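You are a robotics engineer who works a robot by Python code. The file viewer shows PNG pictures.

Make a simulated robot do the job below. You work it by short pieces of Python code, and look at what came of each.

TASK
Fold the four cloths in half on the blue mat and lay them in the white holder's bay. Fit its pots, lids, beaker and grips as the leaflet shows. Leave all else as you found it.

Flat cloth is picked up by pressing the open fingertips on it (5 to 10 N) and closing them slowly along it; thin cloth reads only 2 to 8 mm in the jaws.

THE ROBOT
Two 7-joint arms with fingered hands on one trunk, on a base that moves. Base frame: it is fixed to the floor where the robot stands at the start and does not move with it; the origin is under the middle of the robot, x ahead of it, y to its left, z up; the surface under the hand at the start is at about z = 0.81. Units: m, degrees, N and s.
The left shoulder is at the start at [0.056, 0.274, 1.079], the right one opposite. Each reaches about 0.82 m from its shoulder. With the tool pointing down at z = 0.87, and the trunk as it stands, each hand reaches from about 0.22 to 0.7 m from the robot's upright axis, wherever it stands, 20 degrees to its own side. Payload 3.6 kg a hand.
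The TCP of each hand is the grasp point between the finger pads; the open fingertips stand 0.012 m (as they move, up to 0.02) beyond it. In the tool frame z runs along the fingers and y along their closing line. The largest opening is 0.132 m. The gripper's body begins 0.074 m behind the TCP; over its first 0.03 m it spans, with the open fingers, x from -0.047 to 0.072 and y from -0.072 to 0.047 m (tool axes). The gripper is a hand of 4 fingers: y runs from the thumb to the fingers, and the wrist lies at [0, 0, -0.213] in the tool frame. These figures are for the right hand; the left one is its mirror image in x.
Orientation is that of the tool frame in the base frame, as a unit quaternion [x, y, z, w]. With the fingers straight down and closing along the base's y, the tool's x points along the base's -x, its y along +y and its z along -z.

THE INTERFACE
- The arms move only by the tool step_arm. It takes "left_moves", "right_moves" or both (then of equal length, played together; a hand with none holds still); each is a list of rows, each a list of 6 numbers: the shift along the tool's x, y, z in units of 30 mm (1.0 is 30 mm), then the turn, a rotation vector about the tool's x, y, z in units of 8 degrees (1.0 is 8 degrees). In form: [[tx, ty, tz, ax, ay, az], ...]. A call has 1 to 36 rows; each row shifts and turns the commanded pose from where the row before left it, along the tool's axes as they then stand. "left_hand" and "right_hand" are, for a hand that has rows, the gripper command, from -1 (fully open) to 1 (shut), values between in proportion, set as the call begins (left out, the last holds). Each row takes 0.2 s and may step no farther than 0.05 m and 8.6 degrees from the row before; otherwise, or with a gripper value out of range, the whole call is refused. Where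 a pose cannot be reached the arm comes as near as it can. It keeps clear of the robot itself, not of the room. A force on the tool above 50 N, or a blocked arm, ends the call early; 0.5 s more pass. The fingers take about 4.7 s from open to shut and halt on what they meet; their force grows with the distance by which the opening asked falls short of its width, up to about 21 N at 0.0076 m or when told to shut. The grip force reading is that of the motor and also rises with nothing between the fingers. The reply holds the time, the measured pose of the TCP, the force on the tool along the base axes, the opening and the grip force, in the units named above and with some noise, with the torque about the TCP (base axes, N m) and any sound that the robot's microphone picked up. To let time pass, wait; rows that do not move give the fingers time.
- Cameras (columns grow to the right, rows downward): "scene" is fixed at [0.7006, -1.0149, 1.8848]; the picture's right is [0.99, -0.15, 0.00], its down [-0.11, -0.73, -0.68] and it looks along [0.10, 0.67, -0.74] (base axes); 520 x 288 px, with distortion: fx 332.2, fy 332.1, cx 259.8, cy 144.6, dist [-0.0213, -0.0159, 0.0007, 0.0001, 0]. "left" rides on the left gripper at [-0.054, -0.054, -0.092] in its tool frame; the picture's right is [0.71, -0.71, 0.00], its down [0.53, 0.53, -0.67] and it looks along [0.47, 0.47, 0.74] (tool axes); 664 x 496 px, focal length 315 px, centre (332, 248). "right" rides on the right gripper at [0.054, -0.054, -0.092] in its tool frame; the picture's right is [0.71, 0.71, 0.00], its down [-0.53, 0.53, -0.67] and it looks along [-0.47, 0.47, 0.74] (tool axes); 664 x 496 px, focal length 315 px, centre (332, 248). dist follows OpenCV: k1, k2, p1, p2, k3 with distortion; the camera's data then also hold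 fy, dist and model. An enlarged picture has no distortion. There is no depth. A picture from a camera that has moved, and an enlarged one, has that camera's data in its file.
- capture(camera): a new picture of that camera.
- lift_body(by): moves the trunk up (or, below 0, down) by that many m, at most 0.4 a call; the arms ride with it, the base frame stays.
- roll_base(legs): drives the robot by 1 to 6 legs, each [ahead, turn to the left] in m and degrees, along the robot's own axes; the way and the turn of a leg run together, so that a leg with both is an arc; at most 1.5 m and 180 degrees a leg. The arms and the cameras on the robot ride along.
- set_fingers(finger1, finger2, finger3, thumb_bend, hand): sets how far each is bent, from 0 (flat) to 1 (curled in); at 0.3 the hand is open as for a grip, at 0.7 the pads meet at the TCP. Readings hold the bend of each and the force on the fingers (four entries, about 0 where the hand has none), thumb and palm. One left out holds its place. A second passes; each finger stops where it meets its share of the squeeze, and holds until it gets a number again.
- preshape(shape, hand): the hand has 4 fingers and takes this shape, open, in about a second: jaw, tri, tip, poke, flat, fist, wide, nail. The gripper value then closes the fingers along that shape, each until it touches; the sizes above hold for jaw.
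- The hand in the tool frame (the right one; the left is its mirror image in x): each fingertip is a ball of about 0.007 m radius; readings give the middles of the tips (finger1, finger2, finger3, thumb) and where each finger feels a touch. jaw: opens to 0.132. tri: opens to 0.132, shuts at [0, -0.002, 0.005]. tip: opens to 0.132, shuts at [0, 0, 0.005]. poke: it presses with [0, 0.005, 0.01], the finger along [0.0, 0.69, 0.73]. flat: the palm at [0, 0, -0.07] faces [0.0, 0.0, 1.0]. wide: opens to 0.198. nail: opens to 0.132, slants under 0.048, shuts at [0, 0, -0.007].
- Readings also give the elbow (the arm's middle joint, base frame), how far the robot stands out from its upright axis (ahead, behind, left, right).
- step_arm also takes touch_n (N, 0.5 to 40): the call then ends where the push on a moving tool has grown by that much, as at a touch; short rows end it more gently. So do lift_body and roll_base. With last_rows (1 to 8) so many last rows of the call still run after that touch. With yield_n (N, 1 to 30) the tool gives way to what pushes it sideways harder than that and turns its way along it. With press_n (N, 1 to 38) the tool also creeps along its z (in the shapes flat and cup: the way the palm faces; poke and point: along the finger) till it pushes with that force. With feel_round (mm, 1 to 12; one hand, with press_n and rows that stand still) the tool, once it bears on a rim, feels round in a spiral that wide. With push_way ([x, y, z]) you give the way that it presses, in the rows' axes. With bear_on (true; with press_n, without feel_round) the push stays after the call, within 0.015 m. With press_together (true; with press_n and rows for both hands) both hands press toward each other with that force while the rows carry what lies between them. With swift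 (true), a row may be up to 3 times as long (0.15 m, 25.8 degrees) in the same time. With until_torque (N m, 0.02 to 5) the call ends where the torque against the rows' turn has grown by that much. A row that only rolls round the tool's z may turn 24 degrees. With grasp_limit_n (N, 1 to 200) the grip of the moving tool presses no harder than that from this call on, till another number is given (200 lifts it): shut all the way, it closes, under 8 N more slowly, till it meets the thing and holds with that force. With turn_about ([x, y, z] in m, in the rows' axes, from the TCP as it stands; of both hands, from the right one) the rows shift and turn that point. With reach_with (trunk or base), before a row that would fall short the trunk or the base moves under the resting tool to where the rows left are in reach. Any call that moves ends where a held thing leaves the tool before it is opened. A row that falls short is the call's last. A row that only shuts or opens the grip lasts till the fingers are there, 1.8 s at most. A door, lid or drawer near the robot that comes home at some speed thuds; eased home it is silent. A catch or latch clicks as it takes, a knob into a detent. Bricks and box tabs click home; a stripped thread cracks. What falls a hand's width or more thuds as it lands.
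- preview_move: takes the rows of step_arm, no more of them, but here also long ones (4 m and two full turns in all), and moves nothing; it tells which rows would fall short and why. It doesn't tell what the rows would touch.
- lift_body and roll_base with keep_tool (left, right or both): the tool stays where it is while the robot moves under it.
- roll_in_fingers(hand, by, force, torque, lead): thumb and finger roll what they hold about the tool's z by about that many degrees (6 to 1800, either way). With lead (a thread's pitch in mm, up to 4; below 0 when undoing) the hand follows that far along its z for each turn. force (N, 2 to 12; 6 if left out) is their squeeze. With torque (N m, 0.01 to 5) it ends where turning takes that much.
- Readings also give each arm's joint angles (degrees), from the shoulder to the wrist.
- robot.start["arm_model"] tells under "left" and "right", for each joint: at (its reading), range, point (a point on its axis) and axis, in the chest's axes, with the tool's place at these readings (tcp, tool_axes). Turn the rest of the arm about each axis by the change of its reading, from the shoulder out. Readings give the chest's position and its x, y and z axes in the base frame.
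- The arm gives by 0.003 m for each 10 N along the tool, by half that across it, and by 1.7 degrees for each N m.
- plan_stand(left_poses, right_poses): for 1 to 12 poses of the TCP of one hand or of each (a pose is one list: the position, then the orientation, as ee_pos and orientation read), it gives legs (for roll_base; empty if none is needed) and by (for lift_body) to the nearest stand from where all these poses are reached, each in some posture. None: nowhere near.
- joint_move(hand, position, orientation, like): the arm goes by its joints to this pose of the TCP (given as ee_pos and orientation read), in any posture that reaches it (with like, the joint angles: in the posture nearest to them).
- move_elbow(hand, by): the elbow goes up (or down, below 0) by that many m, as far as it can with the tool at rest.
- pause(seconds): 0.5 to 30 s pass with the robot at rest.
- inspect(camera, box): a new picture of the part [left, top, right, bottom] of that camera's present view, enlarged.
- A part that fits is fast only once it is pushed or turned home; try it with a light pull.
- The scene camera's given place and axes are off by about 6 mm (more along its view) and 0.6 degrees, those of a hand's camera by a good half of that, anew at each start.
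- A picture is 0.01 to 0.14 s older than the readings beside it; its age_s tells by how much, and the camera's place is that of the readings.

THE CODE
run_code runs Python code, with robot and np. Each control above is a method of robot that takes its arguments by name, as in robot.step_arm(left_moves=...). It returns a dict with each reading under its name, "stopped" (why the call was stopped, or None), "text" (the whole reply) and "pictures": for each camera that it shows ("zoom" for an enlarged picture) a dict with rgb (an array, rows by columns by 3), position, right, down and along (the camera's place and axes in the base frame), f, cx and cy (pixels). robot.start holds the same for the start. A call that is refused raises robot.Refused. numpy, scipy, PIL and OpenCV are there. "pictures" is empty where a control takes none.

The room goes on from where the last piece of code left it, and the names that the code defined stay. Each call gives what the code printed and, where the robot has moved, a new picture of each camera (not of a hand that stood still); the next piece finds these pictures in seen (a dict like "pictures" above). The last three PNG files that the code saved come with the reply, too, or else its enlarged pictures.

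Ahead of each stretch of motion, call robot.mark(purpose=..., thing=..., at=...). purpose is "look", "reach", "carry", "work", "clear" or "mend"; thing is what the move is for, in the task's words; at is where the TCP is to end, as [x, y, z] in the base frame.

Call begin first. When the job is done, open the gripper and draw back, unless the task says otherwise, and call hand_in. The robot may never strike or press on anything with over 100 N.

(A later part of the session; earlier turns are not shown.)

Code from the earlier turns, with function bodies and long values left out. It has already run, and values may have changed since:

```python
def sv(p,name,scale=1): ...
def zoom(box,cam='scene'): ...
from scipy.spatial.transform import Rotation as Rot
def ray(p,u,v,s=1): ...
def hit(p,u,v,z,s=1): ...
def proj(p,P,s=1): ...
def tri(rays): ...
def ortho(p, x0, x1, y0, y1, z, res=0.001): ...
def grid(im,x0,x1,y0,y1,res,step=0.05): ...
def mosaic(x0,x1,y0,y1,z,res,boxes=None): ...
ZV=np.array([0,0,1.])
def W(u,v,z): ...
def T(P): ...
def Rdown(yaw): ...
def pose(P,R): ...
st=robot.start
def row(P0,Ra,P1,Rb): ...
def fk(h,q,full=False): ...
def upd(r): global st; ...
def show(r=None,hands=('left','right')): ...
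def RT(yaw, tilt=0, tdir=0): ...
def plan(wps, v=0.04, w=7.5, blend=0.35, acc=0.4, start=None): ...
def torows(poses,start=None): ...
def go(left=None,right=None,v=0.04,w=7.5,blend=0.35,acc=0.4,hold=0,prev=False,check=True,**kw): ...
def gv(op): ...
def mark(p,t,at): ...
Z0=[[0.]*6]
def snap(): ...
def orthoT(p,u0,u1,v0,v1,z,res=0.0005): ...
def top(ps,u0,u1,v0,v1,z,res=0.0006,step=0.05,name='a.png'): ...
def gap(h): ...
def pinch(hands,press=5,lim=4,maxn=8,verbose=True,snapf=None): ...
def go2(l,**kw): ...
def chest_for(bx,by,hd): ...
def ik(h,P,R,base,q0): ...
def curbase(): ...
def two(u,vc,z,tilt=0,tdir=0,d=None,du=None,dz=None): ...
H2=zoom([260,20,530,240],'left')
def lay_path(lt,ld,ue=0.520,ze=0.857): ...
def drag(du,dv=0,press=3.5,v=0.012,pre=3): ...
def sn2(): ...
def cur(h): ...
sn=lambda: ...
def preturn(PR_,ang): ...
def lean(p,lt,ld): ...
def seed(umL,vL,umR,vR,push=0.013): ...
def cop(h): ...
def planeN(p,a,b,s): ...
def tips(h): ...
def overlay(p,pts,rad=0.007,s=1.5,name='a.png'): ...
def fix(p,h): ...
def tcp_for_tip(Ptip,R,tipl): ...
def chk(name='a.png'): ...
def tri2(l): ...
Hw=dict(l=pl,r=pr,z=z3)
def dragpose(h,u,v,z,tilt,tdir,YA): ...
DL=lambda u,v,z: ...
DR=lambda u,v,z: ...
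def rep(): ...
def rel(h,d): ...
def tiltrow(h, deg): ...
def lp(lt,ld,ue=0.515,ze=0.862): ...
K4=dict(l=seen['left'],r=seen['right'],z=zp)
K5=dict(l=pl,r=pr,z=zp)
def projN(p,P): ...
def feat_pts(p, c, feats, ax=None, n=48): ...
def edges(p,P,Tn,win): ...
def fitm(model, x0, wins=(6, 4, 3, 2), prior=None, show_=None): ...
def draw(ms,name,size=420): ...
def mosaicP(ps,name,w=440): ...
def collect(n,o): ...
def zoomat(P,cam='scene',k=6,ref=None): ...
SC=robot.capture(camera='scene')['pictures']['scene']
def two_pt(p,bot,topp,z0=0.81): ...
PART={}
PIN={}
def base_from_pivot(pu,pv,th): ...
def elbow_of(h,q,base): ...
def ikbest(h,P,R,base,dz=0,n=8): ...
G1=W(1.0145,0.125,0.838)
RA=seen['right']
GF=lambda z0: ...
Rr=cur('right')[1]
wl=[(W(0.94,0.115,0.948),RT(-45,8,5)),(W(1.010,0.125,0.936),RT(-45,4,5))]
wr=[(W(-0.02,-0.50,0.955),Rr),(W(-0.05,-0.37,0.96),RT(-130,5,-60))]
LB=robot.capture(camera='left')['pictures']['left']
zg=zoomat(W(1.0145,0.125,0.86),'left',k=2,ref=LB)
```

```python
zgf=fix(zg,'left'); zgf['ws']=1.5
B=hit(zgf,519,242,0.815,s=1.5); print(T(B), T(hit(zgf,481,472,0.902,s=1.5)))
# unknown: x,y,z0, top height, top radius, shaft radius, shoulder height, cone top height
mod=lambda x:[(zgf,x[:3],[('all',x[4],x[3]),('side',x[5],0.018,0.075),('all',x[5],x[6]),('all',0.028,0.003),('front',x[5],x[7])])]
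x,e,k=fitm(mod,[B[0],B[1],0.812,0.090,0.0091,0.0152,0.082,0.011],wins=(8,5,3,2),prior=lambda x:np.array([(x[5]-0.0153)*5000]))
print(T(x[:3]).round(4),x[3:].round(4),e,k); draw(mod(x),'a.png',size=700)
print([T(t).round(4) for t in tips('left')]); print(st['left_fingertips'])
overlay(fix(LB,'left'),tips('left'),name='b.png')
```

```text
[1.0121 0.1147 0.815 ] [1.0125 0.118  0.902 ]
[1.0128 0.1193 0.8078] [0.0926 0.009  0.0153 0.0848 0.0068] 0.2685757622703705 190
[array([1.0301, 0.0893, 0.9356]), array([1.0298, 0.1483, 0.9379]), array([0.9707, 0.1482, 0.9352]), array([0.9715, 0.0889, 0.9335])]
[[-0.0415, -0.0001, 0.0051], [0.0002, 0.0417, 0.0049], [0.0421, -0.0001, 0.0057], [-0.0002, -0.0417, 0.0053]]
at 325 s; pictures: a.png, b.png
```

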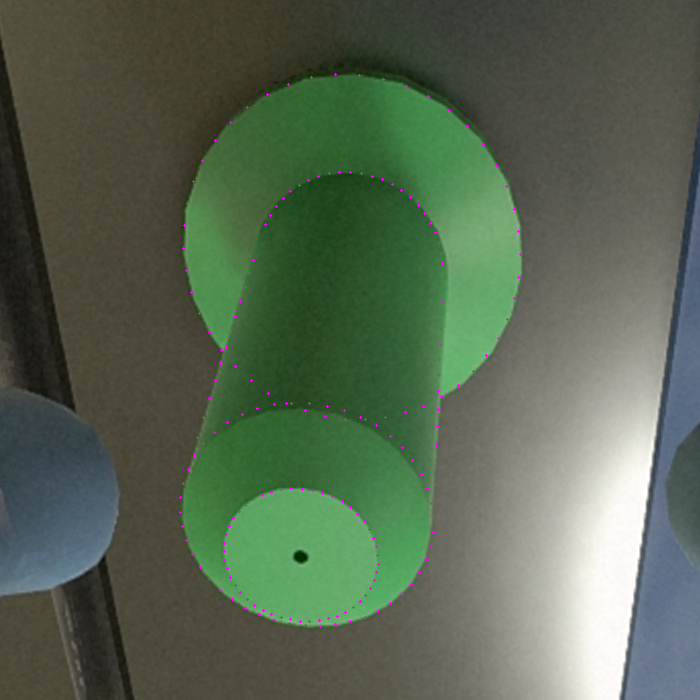

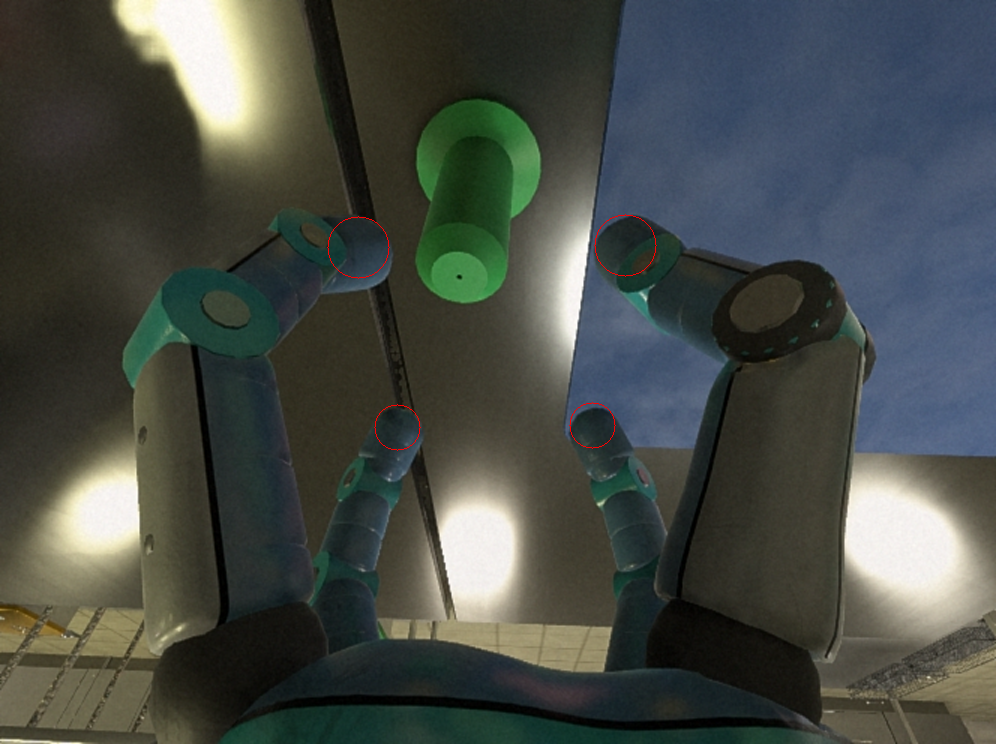

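```python
Rg=RT(-45,3,7)
wl=[(W(1.0125,0.119,0.915),Rg),(W(1.0125,0.119,0.840),Rg)]
go(left=wl,prev=True,v=0.025)
r=go(left=wl,v=0.025,left_hand=gv(0.052))
show(hands=('left',))
LB=robot.capture(camera='left')['pictures']['left']; sv(LB,'a.png',1.5)
zs2=zoomat(W(1.0125,0.119,0.86),ref=SC); sv(zs2,'b.png',1.5)
```

```text
6 rows: every row is in reach
t 326.6 stopped None base [0.1294, 0.0433, -57.3] chest [0.1375, 0.0287, 1.055]
  left T [1.0127 0.1182 0.8394] z [ 0.049  0.004 -0.999] y [0.707 0.706 0.037] F [ 0.1 -0.3  0.5] op 0.0506 gf 0.1 q [37.5, 105.0, -95.2, 36.6, -28.2, 69.8, -133.3]
at 327 s; pictures: scene, left, a.png, b.png
```

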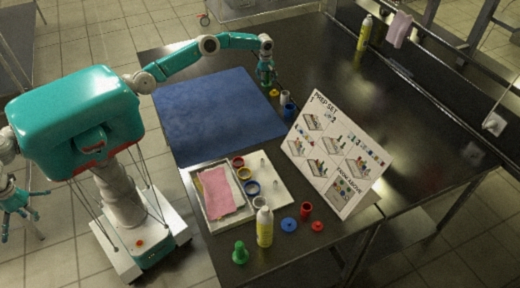

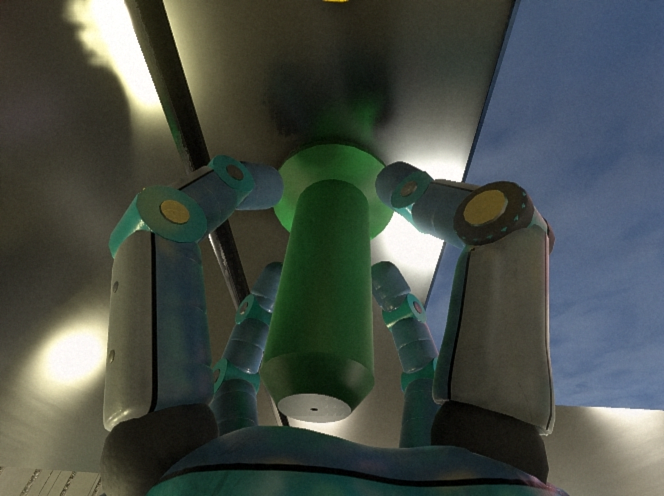

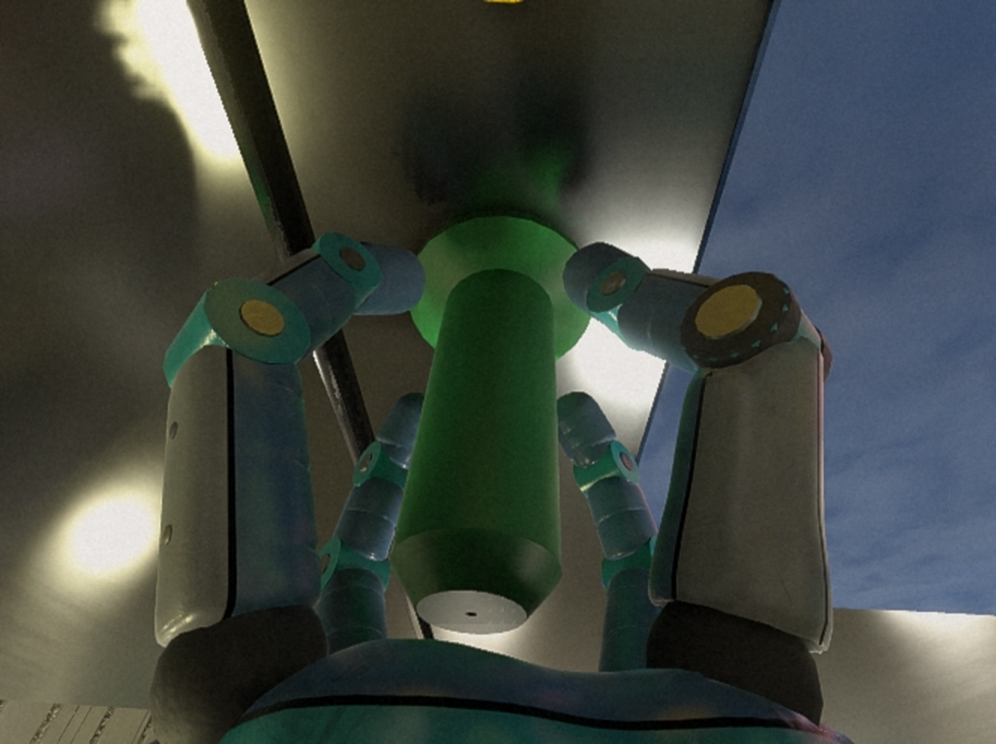

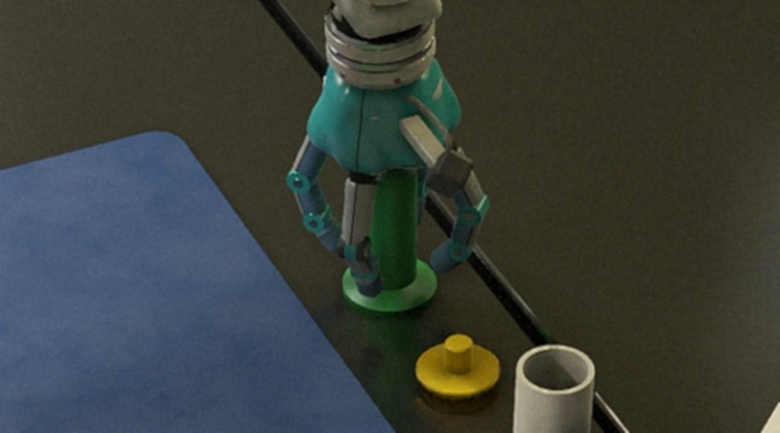

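```python
GFE=[('all',0.009,0.0926),('side',0.0153,0.012,0.08),('front',0.0153,0.0848),('front',0.028,0.003),('front',0.0153,0.0068)]
def fit_axis(p,feats,c0,a0,name=None,wins=(10,6,3,2),pw=0.0):
    e1=np.cross(a0,[1,0,0]); e1/=np.linalg.norm(e1); e2=np.cross(a0,e1)
    mod=lambda x:[(p,x[:3],feats,a0+(x[3]*e1+x[4]*e2)*10)]
    x,e,k=fitm(mod,[*c0,0,0],wins=wins,prior=lambda x:x[3:]*10*pw)
    a=a0+(x[3]*e1+x[4]*e2)*10; a/=np.linalg.norm(a)
    if name: draw(mod(x),name,size=600)
    return x[:3],a,e,k
def lcap(k=1,at=None):
    p=robot.capture(camera='left')['pictures']['left']
    if k>1: p=zoomat(at,'left',k=k,ref=p)
    p=fix(p,'left'); p['ws']=max(1,k*0.75); return p
p=lcap(); c,a,e,k=fit_axis(p,GFE,W(1.0128,0.1193,0.808),ZV); P,R=cur('left')
print('before',T(c).round(4),T(a).round(4),e,k,'tool',R.inv().apply(c-P).round(4),R.inv().apply(a).round(4))
r=upd(robot.step_arm(left_moves=Z0,left_hand=1,grasp_limit_n=16))
show(hands=('left',)); print(st['left_fingertips'],st['left_finger forces'])
p=lcap(); c,a,e,k=fit_axis(p,GFE,c,a,'a.png'); P,R=cur('left')
print('after',T(c).round(4),T(a).round(4),e,k,'tool',R.inv().apply(c-P).round(4),R.inv().apply(a).round(4))
```

```text
before [1.0123 0.1209 0.8064] [0.0047 0.0026 1.    ] 0.2808051160066312 144 tool [0.0032 0.0004 0.0329] [-0.033   0.0425 -0.9986]
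t 328.1 stopped None base [0.1294, 0.0433, -57.3] chest [0.1374, 0.0287, 1.055]
  left T [1.0124 0.1182 0.8401] z [ 0.05   0.003 -0.999] y [0.707 0.706 0.038] F [ 0.6 -0.4  0.3] op 0.0271 gf 16.4 q [37.5, 105.0, -95.2, 36.6, -28.2, 69.8, -133.2]
[[-0.0196, -0.0004, 0.0051], [0.0005, 0.0203, 0.0054], [0.0186, -0.0007, 0.0056], [-0.0004, -0.0189, 0.0054]] [13.6, 13.7, 14.2, 0.0, 14.0, 0.0]
after [1.0134 0.1217 0.8072] [-0.0093 -0.0041  0.9999] 0.30605029035951237 144 tool [0.0029 0.002  0.0329] [-0.0297  0.0283 -0.9992]
at 328 s; pictures: scene, left, a.png
```

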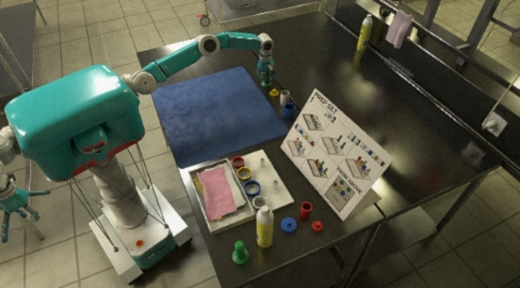

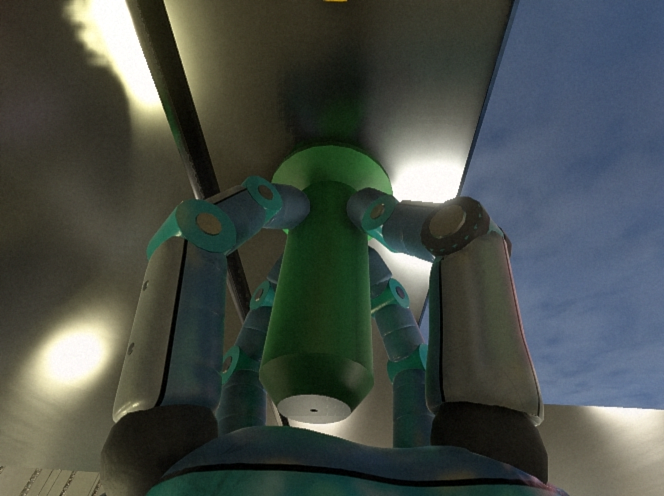

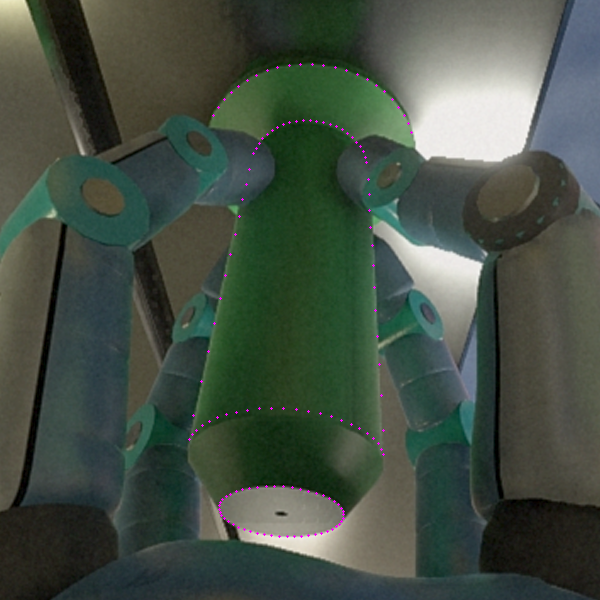

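```python
def scl(f,s): return [(t[0],)+tuple(v*s for v in t[1:]) for t in f]
GFE=scl([('all',0.009,0.0926),('side',0.0153,0.012,0.08),('front',0.0153,0.0848),('front',0.028,0.003),('front',0.0153,0.0068)],0.972)
def upright(yaw,a_tool):
    R0_=RT(yaw); w=R0_.apply(a_tool); ax=np.cross(w,ZV); return Rot.from_rotvec(ax/np.linalg.norm(ax)*np.arcsin(min(1,np.linalg.norm(ax))))*R0_
def held(feats,name=None,wins=(8,5,3,2),pw=0.0):
    global CT,AT
    p=lcap(); P,R=cur('left'); c,a,e,k=fit_axis(p,feats,P+R.apply(CT),R.apply(AT),name,wins,pw)
    CT=R.inv().apply(c-P); AT=R.inv().apply(a); print('held: bottom',T(c).round(4),'axis',T(a).round(4),'fit',round(e,2),k,'tool',CT.round(4),AT.round(4)); return c,a
CT=np.array([0.0013,0.0004,0.0294]); AT=np.array([-0.03,0.03,-1]); AT/=np.linalg.norm(AT)
held(GFE)
def at_bottom(Pb,yaw):
    R=upright(yaw,AT); return (np.array(Pb)-R.apply(CT),R)
P,R=cur('left')
wl=[(P+ZV*0.045,R),at_bottom(W(0.87,-0.06,0.895),-85),at_bottom(W(0.765,-0.338,0.888),-135)]
go(left=wl,prev=True)
mark('carry','green grip',W(0.763,-0.383,0.846))
r=go(left=wl,v=0.04,acc=0.3)
show(hands=('left',))
held(GFE)
zp1=lcap(3,W(0.763,-0.383,0.85)); sv(zp1,'a.png',1.5)
```

```text
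held: bottom [1.0132 0.1195 0.8107] axis [-0.0093 -0.0051  0.9999] fit 0.29 144 tool [0.0013 0.0004 0.0294] [-0.0304  0.0276 -0.9992]
16 rows: every row is in reach
t 332.0 stopped None base [0.1294, 0.0433, -57.3] chest [0.1374, 0.0285, 1.056]
  left T [ 0.7634 -0.3374  0.9153] z [-0.003 -0.042 -0.999] y [ 0.709 -0.705  0.028] F [ 0.6 -0.1 -0.4] op 0.0271 gf 16.3 q [71.6, 78.7, -56.7, 76.6, -86.4, 93.9, -138.0]
held: bottom [ 0.7624 -0.3373  0.8862] axis [ 0.0139 -0.0011  0.9999] fit 0.29 140 tool [ 0.0003 -0.0016  0.0291] [-0.0232  0.0382 -0.999 ]
at 332 s; pictures: scene, left, a.png
```

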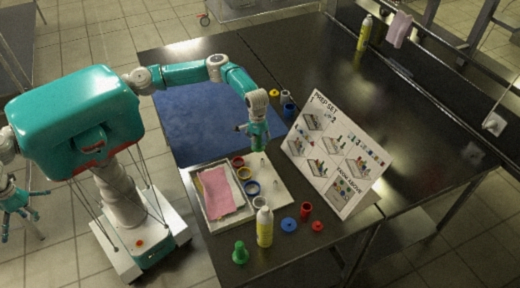

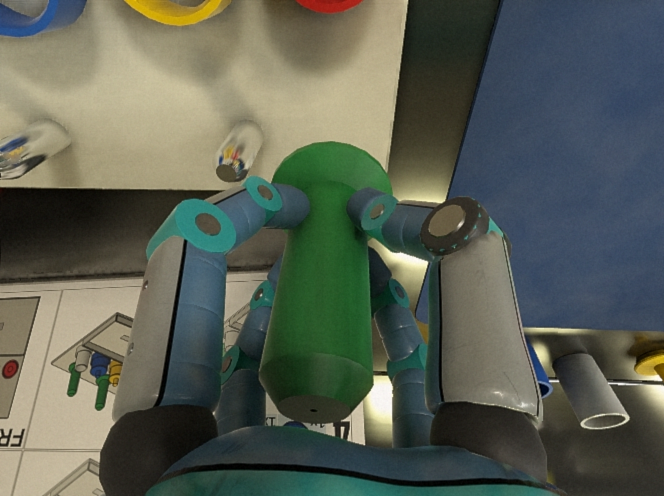

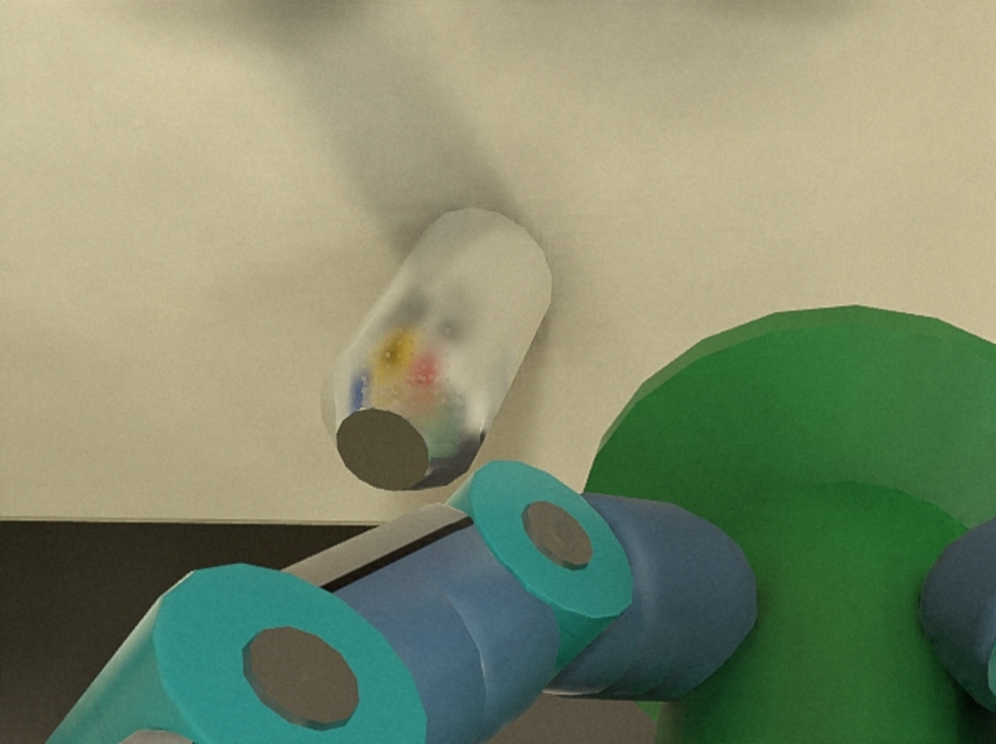

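```python
CT=np.array([0.0008,0.0002,0.0294]); AT=np.array([-0.028,0.032,-1]); AT/=np.linalg.norm(AT)
rs=[ray(zp1,382,449,1.5),ray(fix(H2,'left'),736,132,1.5),ray(fix(Hw['l'],'left'),936,181,1.5),ray(fix(K4['l'],'left'),699,115,1.5)]
X,e=tri2(rs); print(T(X).round(4),np.round(e,4))
for z in (0.858,0.862,0.866): print(z,T(hit(zp1,382,449,z,1.5)).round(4))
for z in (0.817,0.82,0.823): print('base',z,T(hit(zp1,487,268,z,1.5)).round(4))
zs2=zoomat(W(0.763,-0.36,0.88),ref=SC); 
P,R=cur('left'); c=P+R.apply(CT); a=R.apply(AT)
mod=lambda x:[(zs2,[x[0],x[1],c[2]],[('front',0.0272,0.0),('side',0.0149,0.012,0.05)],a)]
x,e,k=fitm(mod,c[:2],wins=(8,5,3)); print('scene grip',T([x[0],x[1],0]).round(4),'told',T(c).round(4),e,k)
mod2=lambda x:[(zs2,[x[0],x[1],0.863],[('all',x[2],0.0)])]
x2,e,k=fitm(mod2,[*PIN['pin1'][:2],0.0045],wins=(3,2)); print('scene pin',T([x2[0],x2[1],0]).round(4),x2[2],e,k)
draw(mod(x)+mod2(x2),'a.png',size=700); sv(zs2,'b.png',2)
```

```text
[ 0.6648 -0.3168  1.0085] [0.0193 0.014  0.018  0.0125]
0.858 [ 0.767  -0.3941  0.858 ]
0.862 [ 0.7648 -0.3924  0.862 ]
0.866 [ 0.7626 -0.3907  0.866 ]
base 0.817 [ 0.7617 -0.3904  0.817 ]
base 0.82 [ 0.7605 -0.3895  0.82  ]
base 0.823 [ 0.7593 -0.3886  0.823 ]
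scene grip [ 0.7636 -0.3386  0.    ] told [ 0.764  -0.3382  0.8859] 0.2674425758263586 48
scene pin [ 0.763  -0.3825  0.    ] 0.004656016051099649 0.09380594064955464 48
at 332 s; pictures: a.png, b.png
```

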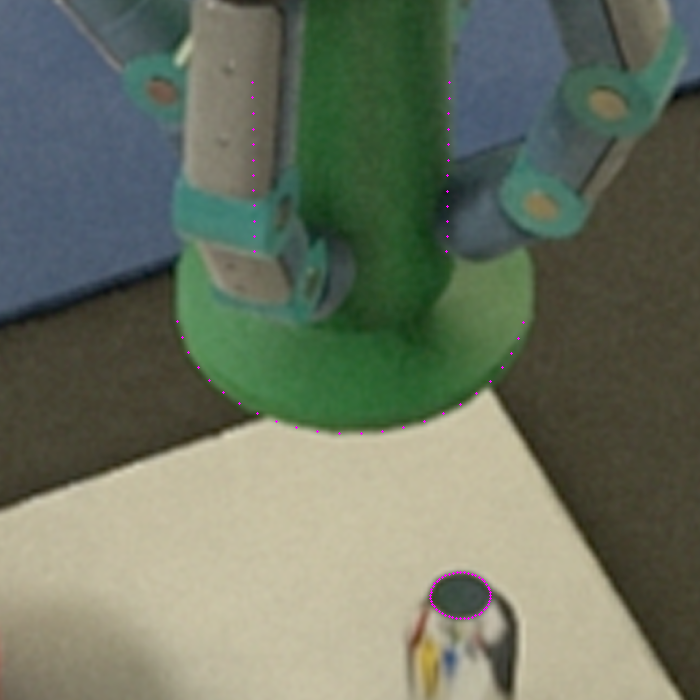

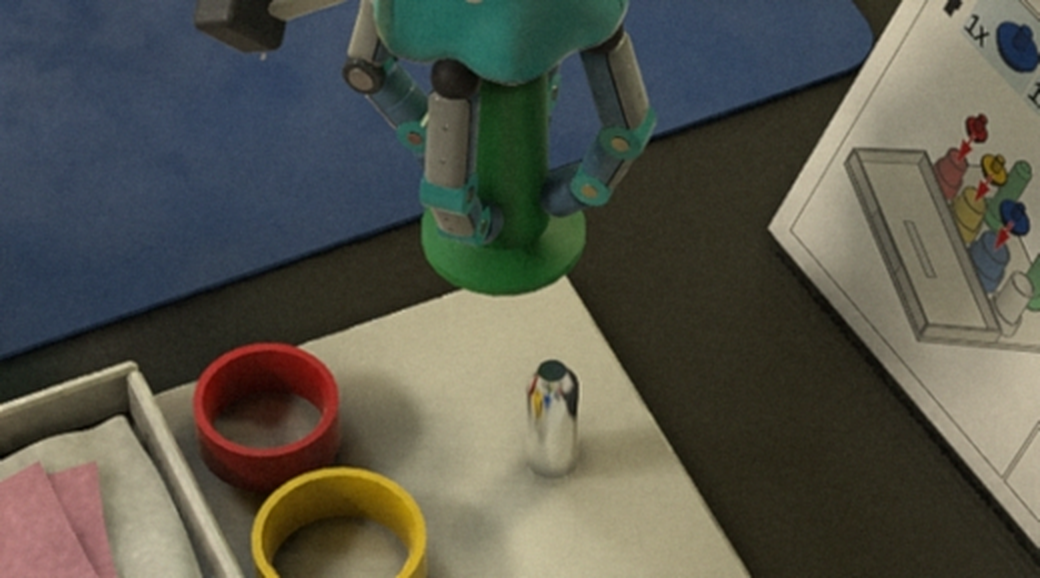

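```python
pin1=np.array([0.7600,-0.3886])
mark('carry','green grip',at_bottom(W(*pin1,0.8215),-135)[0])
r=go(left=[at_bottom(W(*pin1,0.884),-135),at_bottom(W(*pin1,0.877),-135)],v=0.025,blend=0.1,hold=1)
P,R=cur('left'); print(T(P+R.apply(CT)))
F0=np.array(st['left_force'])
r=go(left=[at_bottom(W(*pin1,0.818),-135)],v=0.004,acc=1,touch_n=5,check=False)
def rep():
    P,R=cur('left'); print('bottom',T(P+R.apply(CT)).round(4),'dF',T(np.array(st['left_force'])-F0).round(1),st['left_finger forces'],st['left_fingertips'],[ (k,v) for k,v in st.items() if 'sound' in k or 'heard' in k])
rep(); print(r['text'][:400])
zs2=zoomat(W(0.763,-0.385,0.85),ref=SC); sv(zs2,'b.png',2)
```

```text
[ 0.7601 -0.3888  0.8766]
STOPPED stopped in row 15 (left hand): the force on the tool changed by as much as was asked; the commanded pose now lies on the row's line, as far along as the tool got
bottom [ 0.7599 -0.389   0.825 ] dF [ 0.4 -0.3  1.6] [14.8, 14.6, 14.8, 0.0, 14.9, 0.0] [[-0.0195, 0.0009, 0.0044], [0.0005, 0.0203, 0.0054], [0.0186, -0.0007, 0.0056], [-0.0002, -0.0178, 0.0045]] []
t: 336.8
left_ee_pos: [0.8346, -0.1742, 0.8544]
left_orientation: [0.865, 0.501, -0.002, 0.02]
left_force: [1.1, -0.2, 1.2]
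left_wrist_torque: [0.04, 0.15, 0.0]
left_opening: 0.0273
left_grasp_force: 16.2
left_shape: jaw
left_bend: [0.63, 0.62, 0.63, 0.62]
left_finger forces: [14.8, 14.6, 14.8, 0.0, 14.9, 0.0]
left_fingertips: [[-0.0195, 0.0009, 0.0044], [0.0005, 0.0203, 0.0054], [0.0186, -0.0007,
at 337 s; pictures: scene, left, b.png
```

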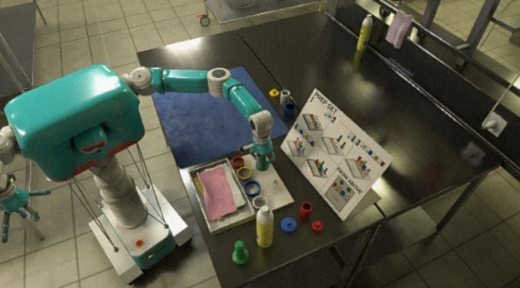

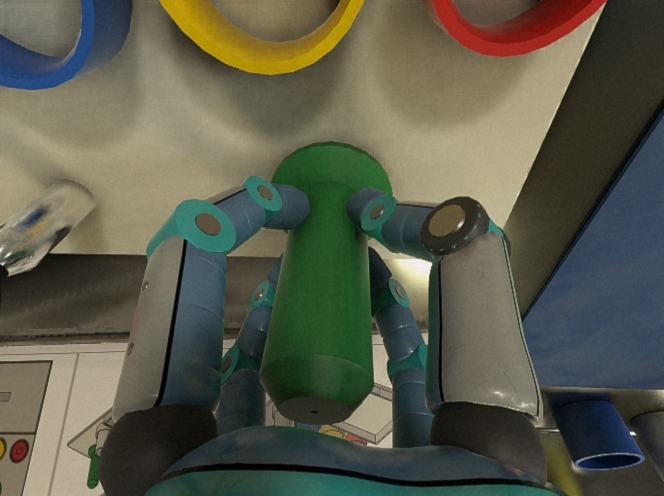

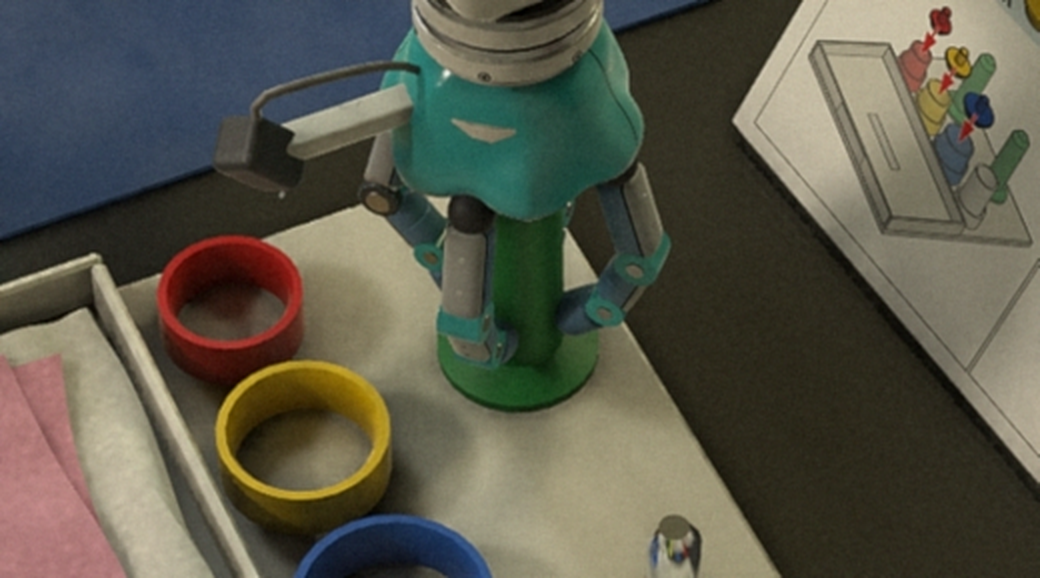

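```python
mark('work','green grip',cur('left')[0]-ZV*0.003)
def down_way(): return [float(x) for x in cur('left')[1].inv().apply(-ZV)]
def extra(r): return [l for l in r['text'].split('\n') if any(w in l for w in ('sound','click','thud','heard','snap','micro'))]
r=upd(robot.step_arm(left_moves=Z0*6,press_n=20,push_way=down_way(),grasp_limit_n=200)); rep(); print(r['stopped'],extra(r),st['left_mean force'])
held(GFE)
zs2=zoomat(W(0.763,-0.385,0.85),ref=SC); sv(zs2,'b.png',2)
za=lcap(4,W(0.735,-0.389,0.825)); sv(za,'a.png',1.5)
```

```text
bottom [ 0.7594 -0.3894  0.8234] dF [-0.3  2.2 20.3] [20.6, 20.6, 21.7, 0.0, 23.2, 0.0] [[-0.0185, 0.0008, 0.0034], [0.0002, 0.0202, 0.0037], [0.0175, 0.0003, 0.005], [-0.0001, -0.0181, 0.0039]] []
None [] [-0.01, 1.07, 14.09]
held: bottom [ 0.7573 -0.3885  0.8253] axis [0.017  0.003  0.9999] fit 0.3 143 tool [-0.0001 -0.0019  0.0275] [-0.017   0.0518 -0.9985]
at 338 s; pictures: scene, b.png, a.png
```

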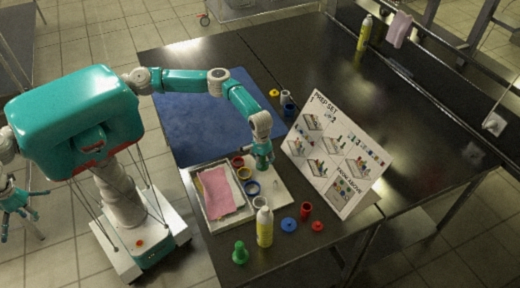

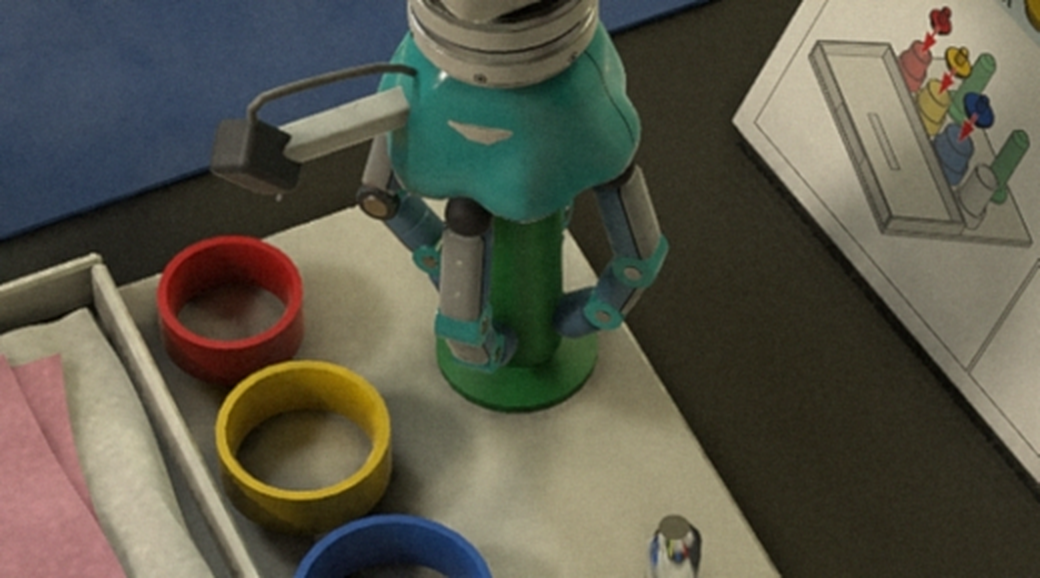

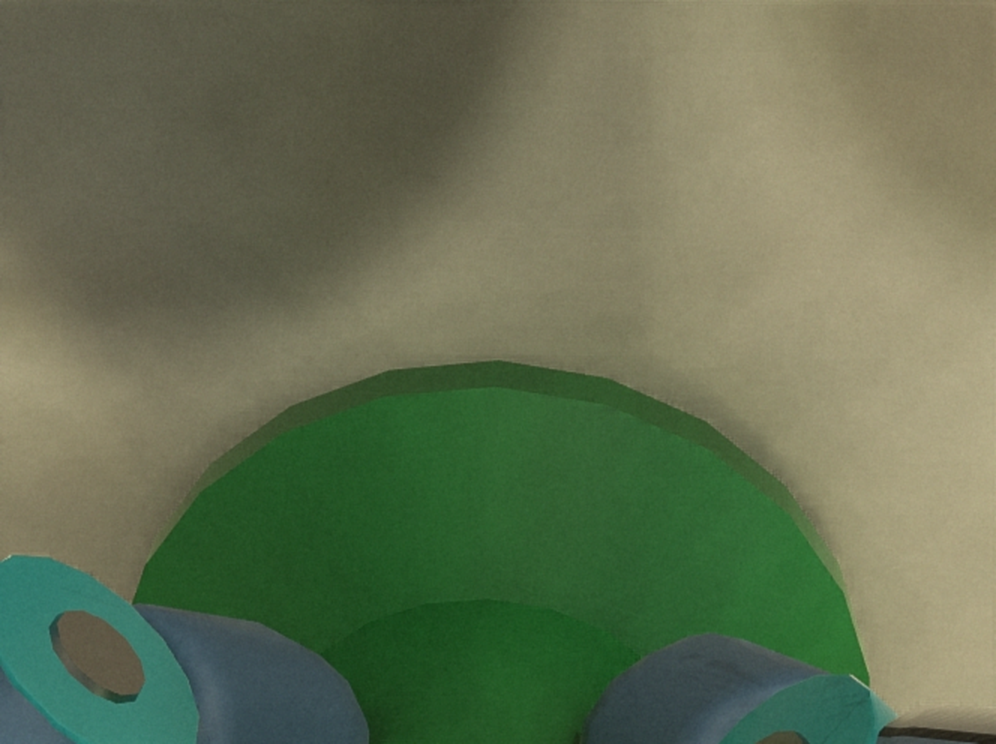

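```python
q=PART['pin1'][1]
# pin in the hand picture: top disc, sides, foot arc
mod=lambda x:[(zp1,[x[0],x[1],0.871],[('all',x[2],0.0),('side',x[3],x[4]+0.002,-0.02),('front',x[3],x[4])])]
xp,e,k=fitm(mod,[*W(0.760,-0.3886,0)[:2],0.0047,0.008,-0.05],wins=(4,3,2)); print('hand pin',T([xp[0],xp[1],0]).round(4),xp[2:].round(4),e,k); m1=mod(xp)
mod=lambda x:[(q,[x[0],x[1],0.871],[('all',x[2],0.0),('side',x[3],x[4]+0.002,-0.02),('front',x[3],x[4])])]
xs,e,k=fitm(mod,[*W(0.760,-0.3886,0)[:2],0.0047,0.008,-0.047],wins=(3,2,2)); print('scene pin',T([xs[0],xs[1],0]).round(4),xs[2:].round(4),e,k); m2=mod(xs)
mod=lambda x:[(zs2,[x[0],x[1],0.825],[('front',x[2],0.0),('front',x[2],0.003)])]
xg,e,k=fitm(mod,[*W(0.760,-0.3886,0)[:2],0.0275],wins=(5,3,1.5,1.5)); print('scene flange at z=.825',T([xg[0],xg[1],0]).round(4),xg[2:].round(4),e,k); m3=mod(xg)
draw(m1+m2+m3,'a.png',size=460)
zz=zoomat(W(0.80,-0.585,0.815),ref=SC,k=12); sv(zz,'b.png',2); print(zz['f'])
```

```text
hand pin [ 0.7599 -0.3886  0.    ] [ 0.0049  0.0088 -0.0468] 0.12851672292590136 96
scene pin [ 0.7604 -0.3887  0.    ] [ 0.0047  0.0086 -0.0479] 0.20539400289684412 94
scene flange at z=.825 [ 0.761 -0.388  0.   ] [0.0281] 0.19111519225639076 47
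3919.3
at 338 s; pictures: a.png, b.png
```

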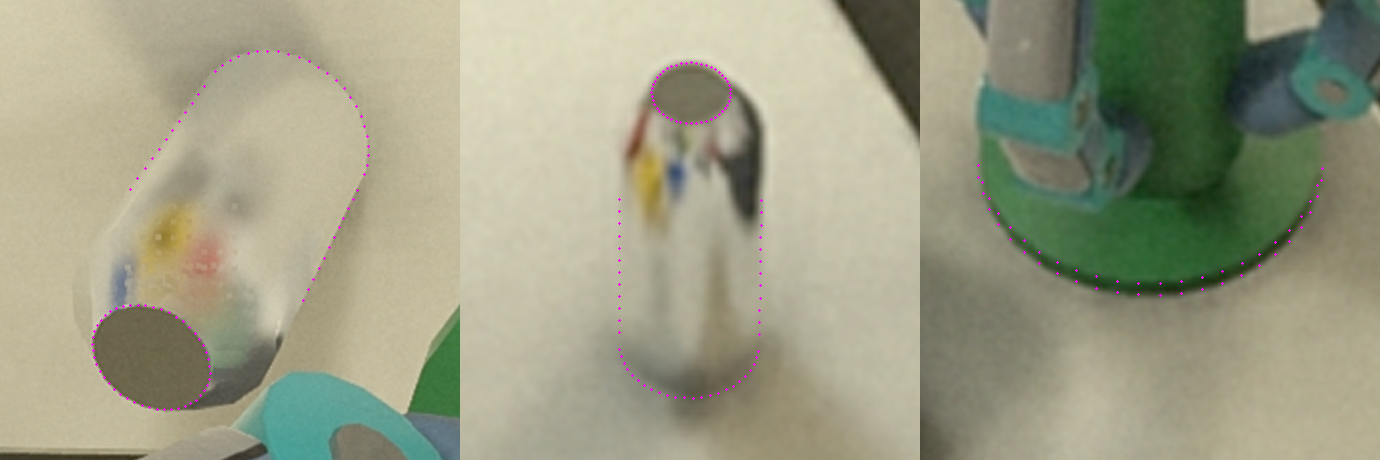

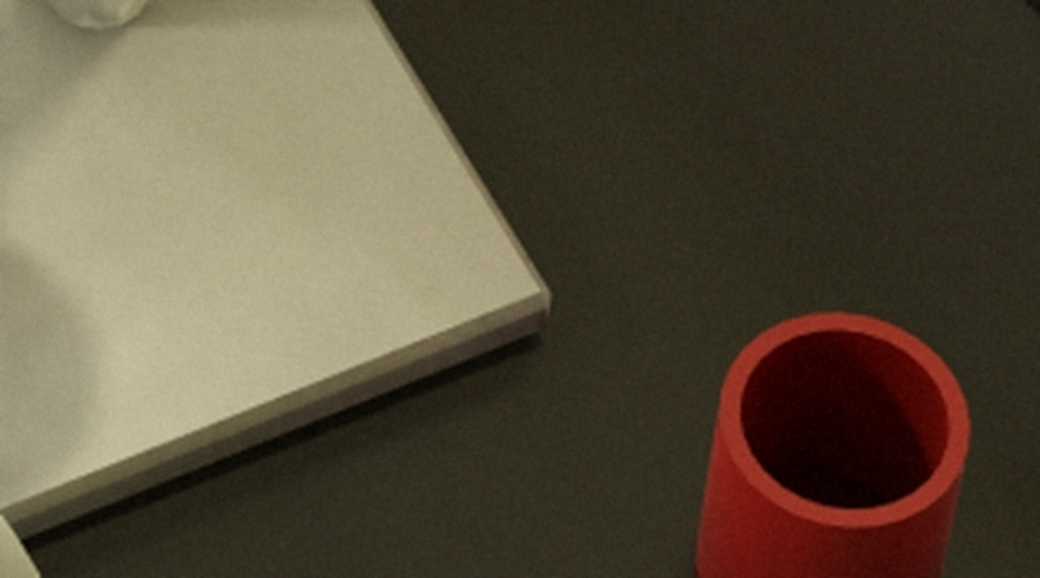

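```python
def vmove(dz,n=2,hold=2,**kw):
    d=cur('left')[1].inv().apply(ZV*dz)/0.03/n
    return upd(robot.step_arm(left_moves=[[*map(float,d),0,0,0]]*n+Z0*hold,**kw))
mark('work','green grip',cur('left')[0]+ZV*0.003)
r=vmove(0.006); rep(); print(st['left_mean force'])
if st['left_force'][2]-F0[2]>-2:
    r=vmove(0.002); rep(); print(st['left_mean force'])
```

```text
bottom [ 0.7574 -0.3887  0.8259] dF [ 0.7  0.3 11.2] [20.5, 20.8, 21.0, 0.0, 21.8, 0.1] [[-0.0185, 0.0008, 0.0034], [0.0002, 0.0202, 0.0037], [0.0175, 0.0003, 0.005], [-0.0001, -0.0181, 0.0039]] []
[1.23, 0.58, 10.91]
bottom [ 0.7573 -0.3887  0.8261] dF [ 1.1 -0.7  7.6] [20.5, 20.9, 20.9, 0.0, 21.2, 0.0] [[-0.0185, 0.0008, 0.0034], [0.0002, 0.0202, 0.0037], [0.0175, 0.0003, 0.005], [-0.0001, -0.0181, 0.0039]] []
[1.81, -0.36, 7.35]
at 340 s; pictures: scene
```

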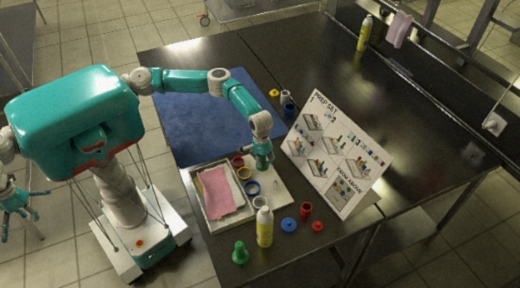

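```python
r=vmove(0.007,n=3); rep(); print(st['left_mean force'],F0,extra(r))
zs3=zoomat(W(0.763,-0.385,0.85),ref=SC)
mod=lambda x:[(zs3,[x[0],x[1],0.825],[('front',x[2],0.0),('front',x[2],0.003)])]
xg,e,k=fitm(mod,xg,wins=(5,3,1.5,1.5)); print('scene flange at z=.825',T([xg[0],xg[1],0]).round(4),xg[2:].round(4),e,k)
sv(zs3,'b.png',2)
```

```text
bottom [ 0.7573 -0.3877  0.8279] dF [-0.5 -0.3 -0.4] [20.3, 20.1, 20.2, 0.0, 21.0, 0.0] [[-0.0185, 0.0008, 0.0034], [0.0002, 0.0202, 0.0037], [0.0175, 0.0003, 0.005], [-0.0001, -0.0181, 0.0039]] []
[0.16, -0.56, -0.75] [ 0.6  0.  -0.4] []
scene flange at z=.825 [ 0.7605 -0.3892  0.    ] [0.0275] 0.3779048809488988 46
at 341 s; pictures: scene, b.png
```

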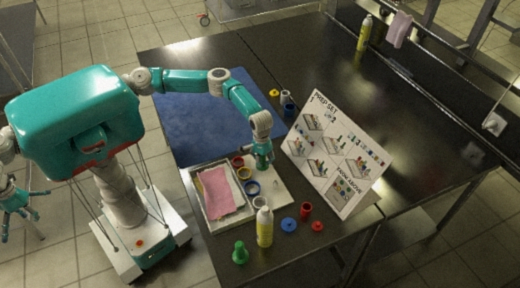

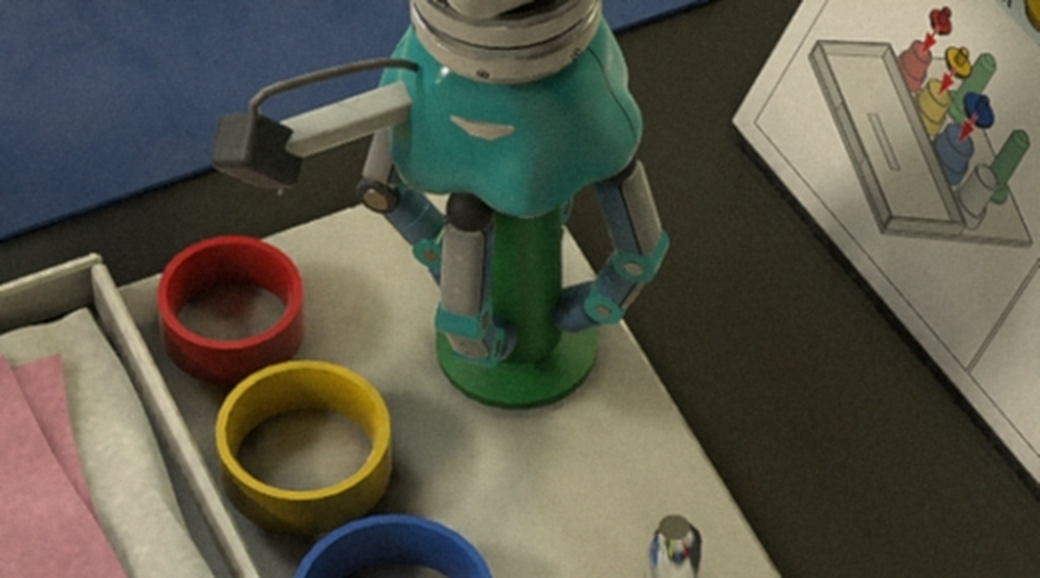

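```python
def flange(name=None,c=None):
    global xg
    z_=zoomat(W(*c,0.85) if c is not None else W(0.763,-0.385,0.85),ref=SC)
    mod=lambda x:[(z_,[x[0],x[1],0.825],[('front',0.028,0.0)])]
    x,e,k=fitm(mod,W(*(c if c is not None else (0.761,-0.388)),0)[:2],wins=(4,2,1.5)); print('scene flange at z=.825',T([x[0],x[1],0]).round(4),round(e,2),k)
    if name: sv(z_,name,2)
    return z_
mark('work','green grip',cur('left')[0]-ZV*0.004)
r=vmove(-0.012,n=3,hold=0); rep()
r=upd(robot.step_arm(left_moves=Z0*8,press_n=38,push_way=down_way())); rep(); print(r['stopped'],extra(r),st['left_mean force'])
z4=flange('b.png')
```

```text
bottom [ 0.7574 -0.3881  0.8256] dF [-1.1  0.2 14.5] [20.8, 20.6, 21.0, 0.0, 22.6, 0.0] [[-0.0185, 0.0008, 0.0034], [0.0002, 0.0202, 0.0037], [0.0175, 0.0003, 0.005], [-0.0001, -0.0181, 0.0039]] []
bottom [ 0.7574 -0.3886  0.8227] dF [-0.1  3.2 36.2] [23.5, 22.8, 24.8, 0.1, 25.7, 0.0] [[-0.0185, 0.0008, 0.0034], [0.0002, 0.0202, 0.0037], [0.0193, 0.0001, 0.0032], [-0.0001, -0.0181, 0.0039]] []
None [] [0.01, 2.5, 31.52]
scene flange at z=.825 [ 0.7613 -0.3879  0.    ] 0.03 24
at 344 s; pictures: scene, right, left, b.png
```

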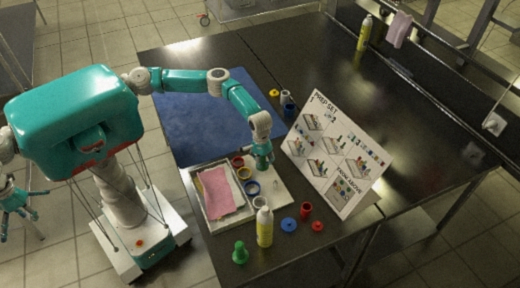

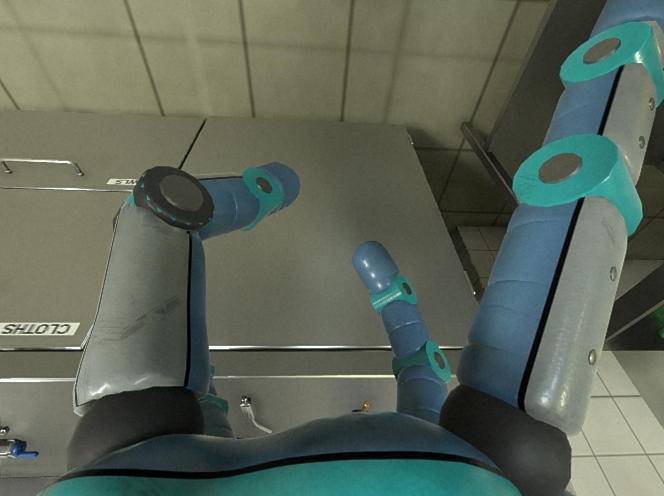

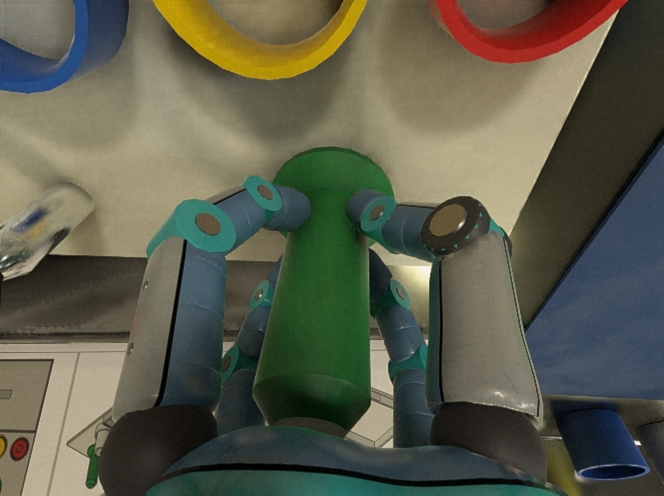

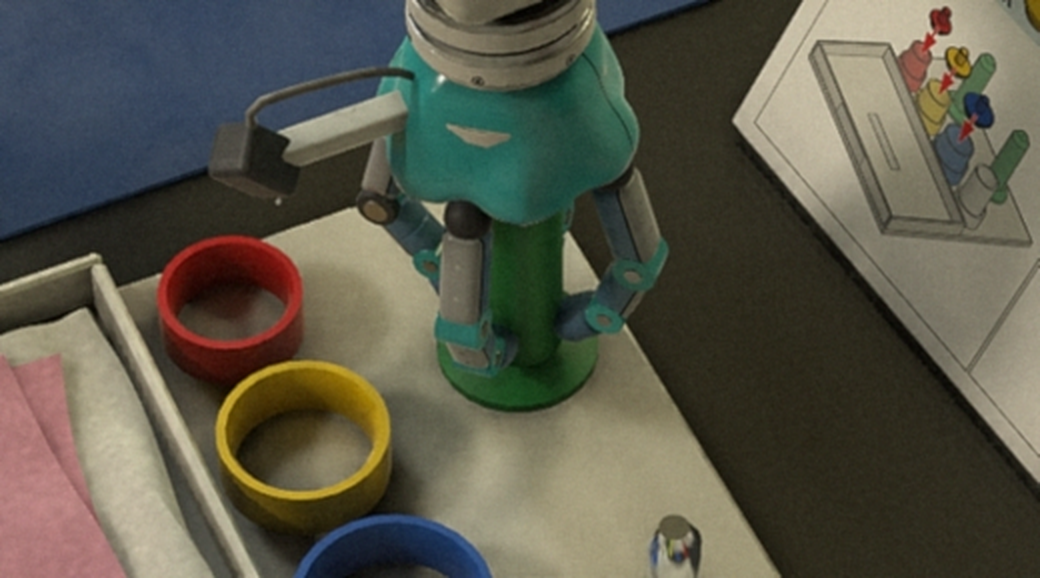

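```python
mark('work','green grip',cur('left')[0]+ZV*0.005)
r=vmove(0.0225,n=4); rep(); print(st['left_mean force'],extra(r))
if st['left_mean force'][2]-F0[2]>-0.0:
    r=vmove(0.003,n=1); rep(); print(st['left_mean force'],extra(r))
z4=flange('b.png')
```

```text
bottom [ 0.7571 -0.3885  0.8247] dF [-0.6  0.3  3.1] [21.0, 20.2, 20.6, 0.0, 20.3, 0.0] [[-0.0185, 0.0008, 0.0034], [0.0002, 0.0202, 0.0037], [0.0193, 0.0005, 0.0043], [-0.0001, -0.0181, 0.0039]] []
[0.13, 0.11, 3.42] []
bottom [ 0.7573 -0.3877  0.8255] dF [-0.  -0.1 -0.4] [20.4, 19.6, 19.9, 0.1, 19.9, 0.0] [[-0.0185, 0.0008, 0.0034], [0.0002, 0.0202, 0.0037], [0.0193, 0.0005, 0.0043], [-0.0001, -0.0181, 0.0039]] []
[0.48, -0.17, -0.73] []
scene flange at z=.825 [ 0.7612 -0.3872  0.    ] 0.03 24
at 346 s; pictures: scene, right, b.png
```

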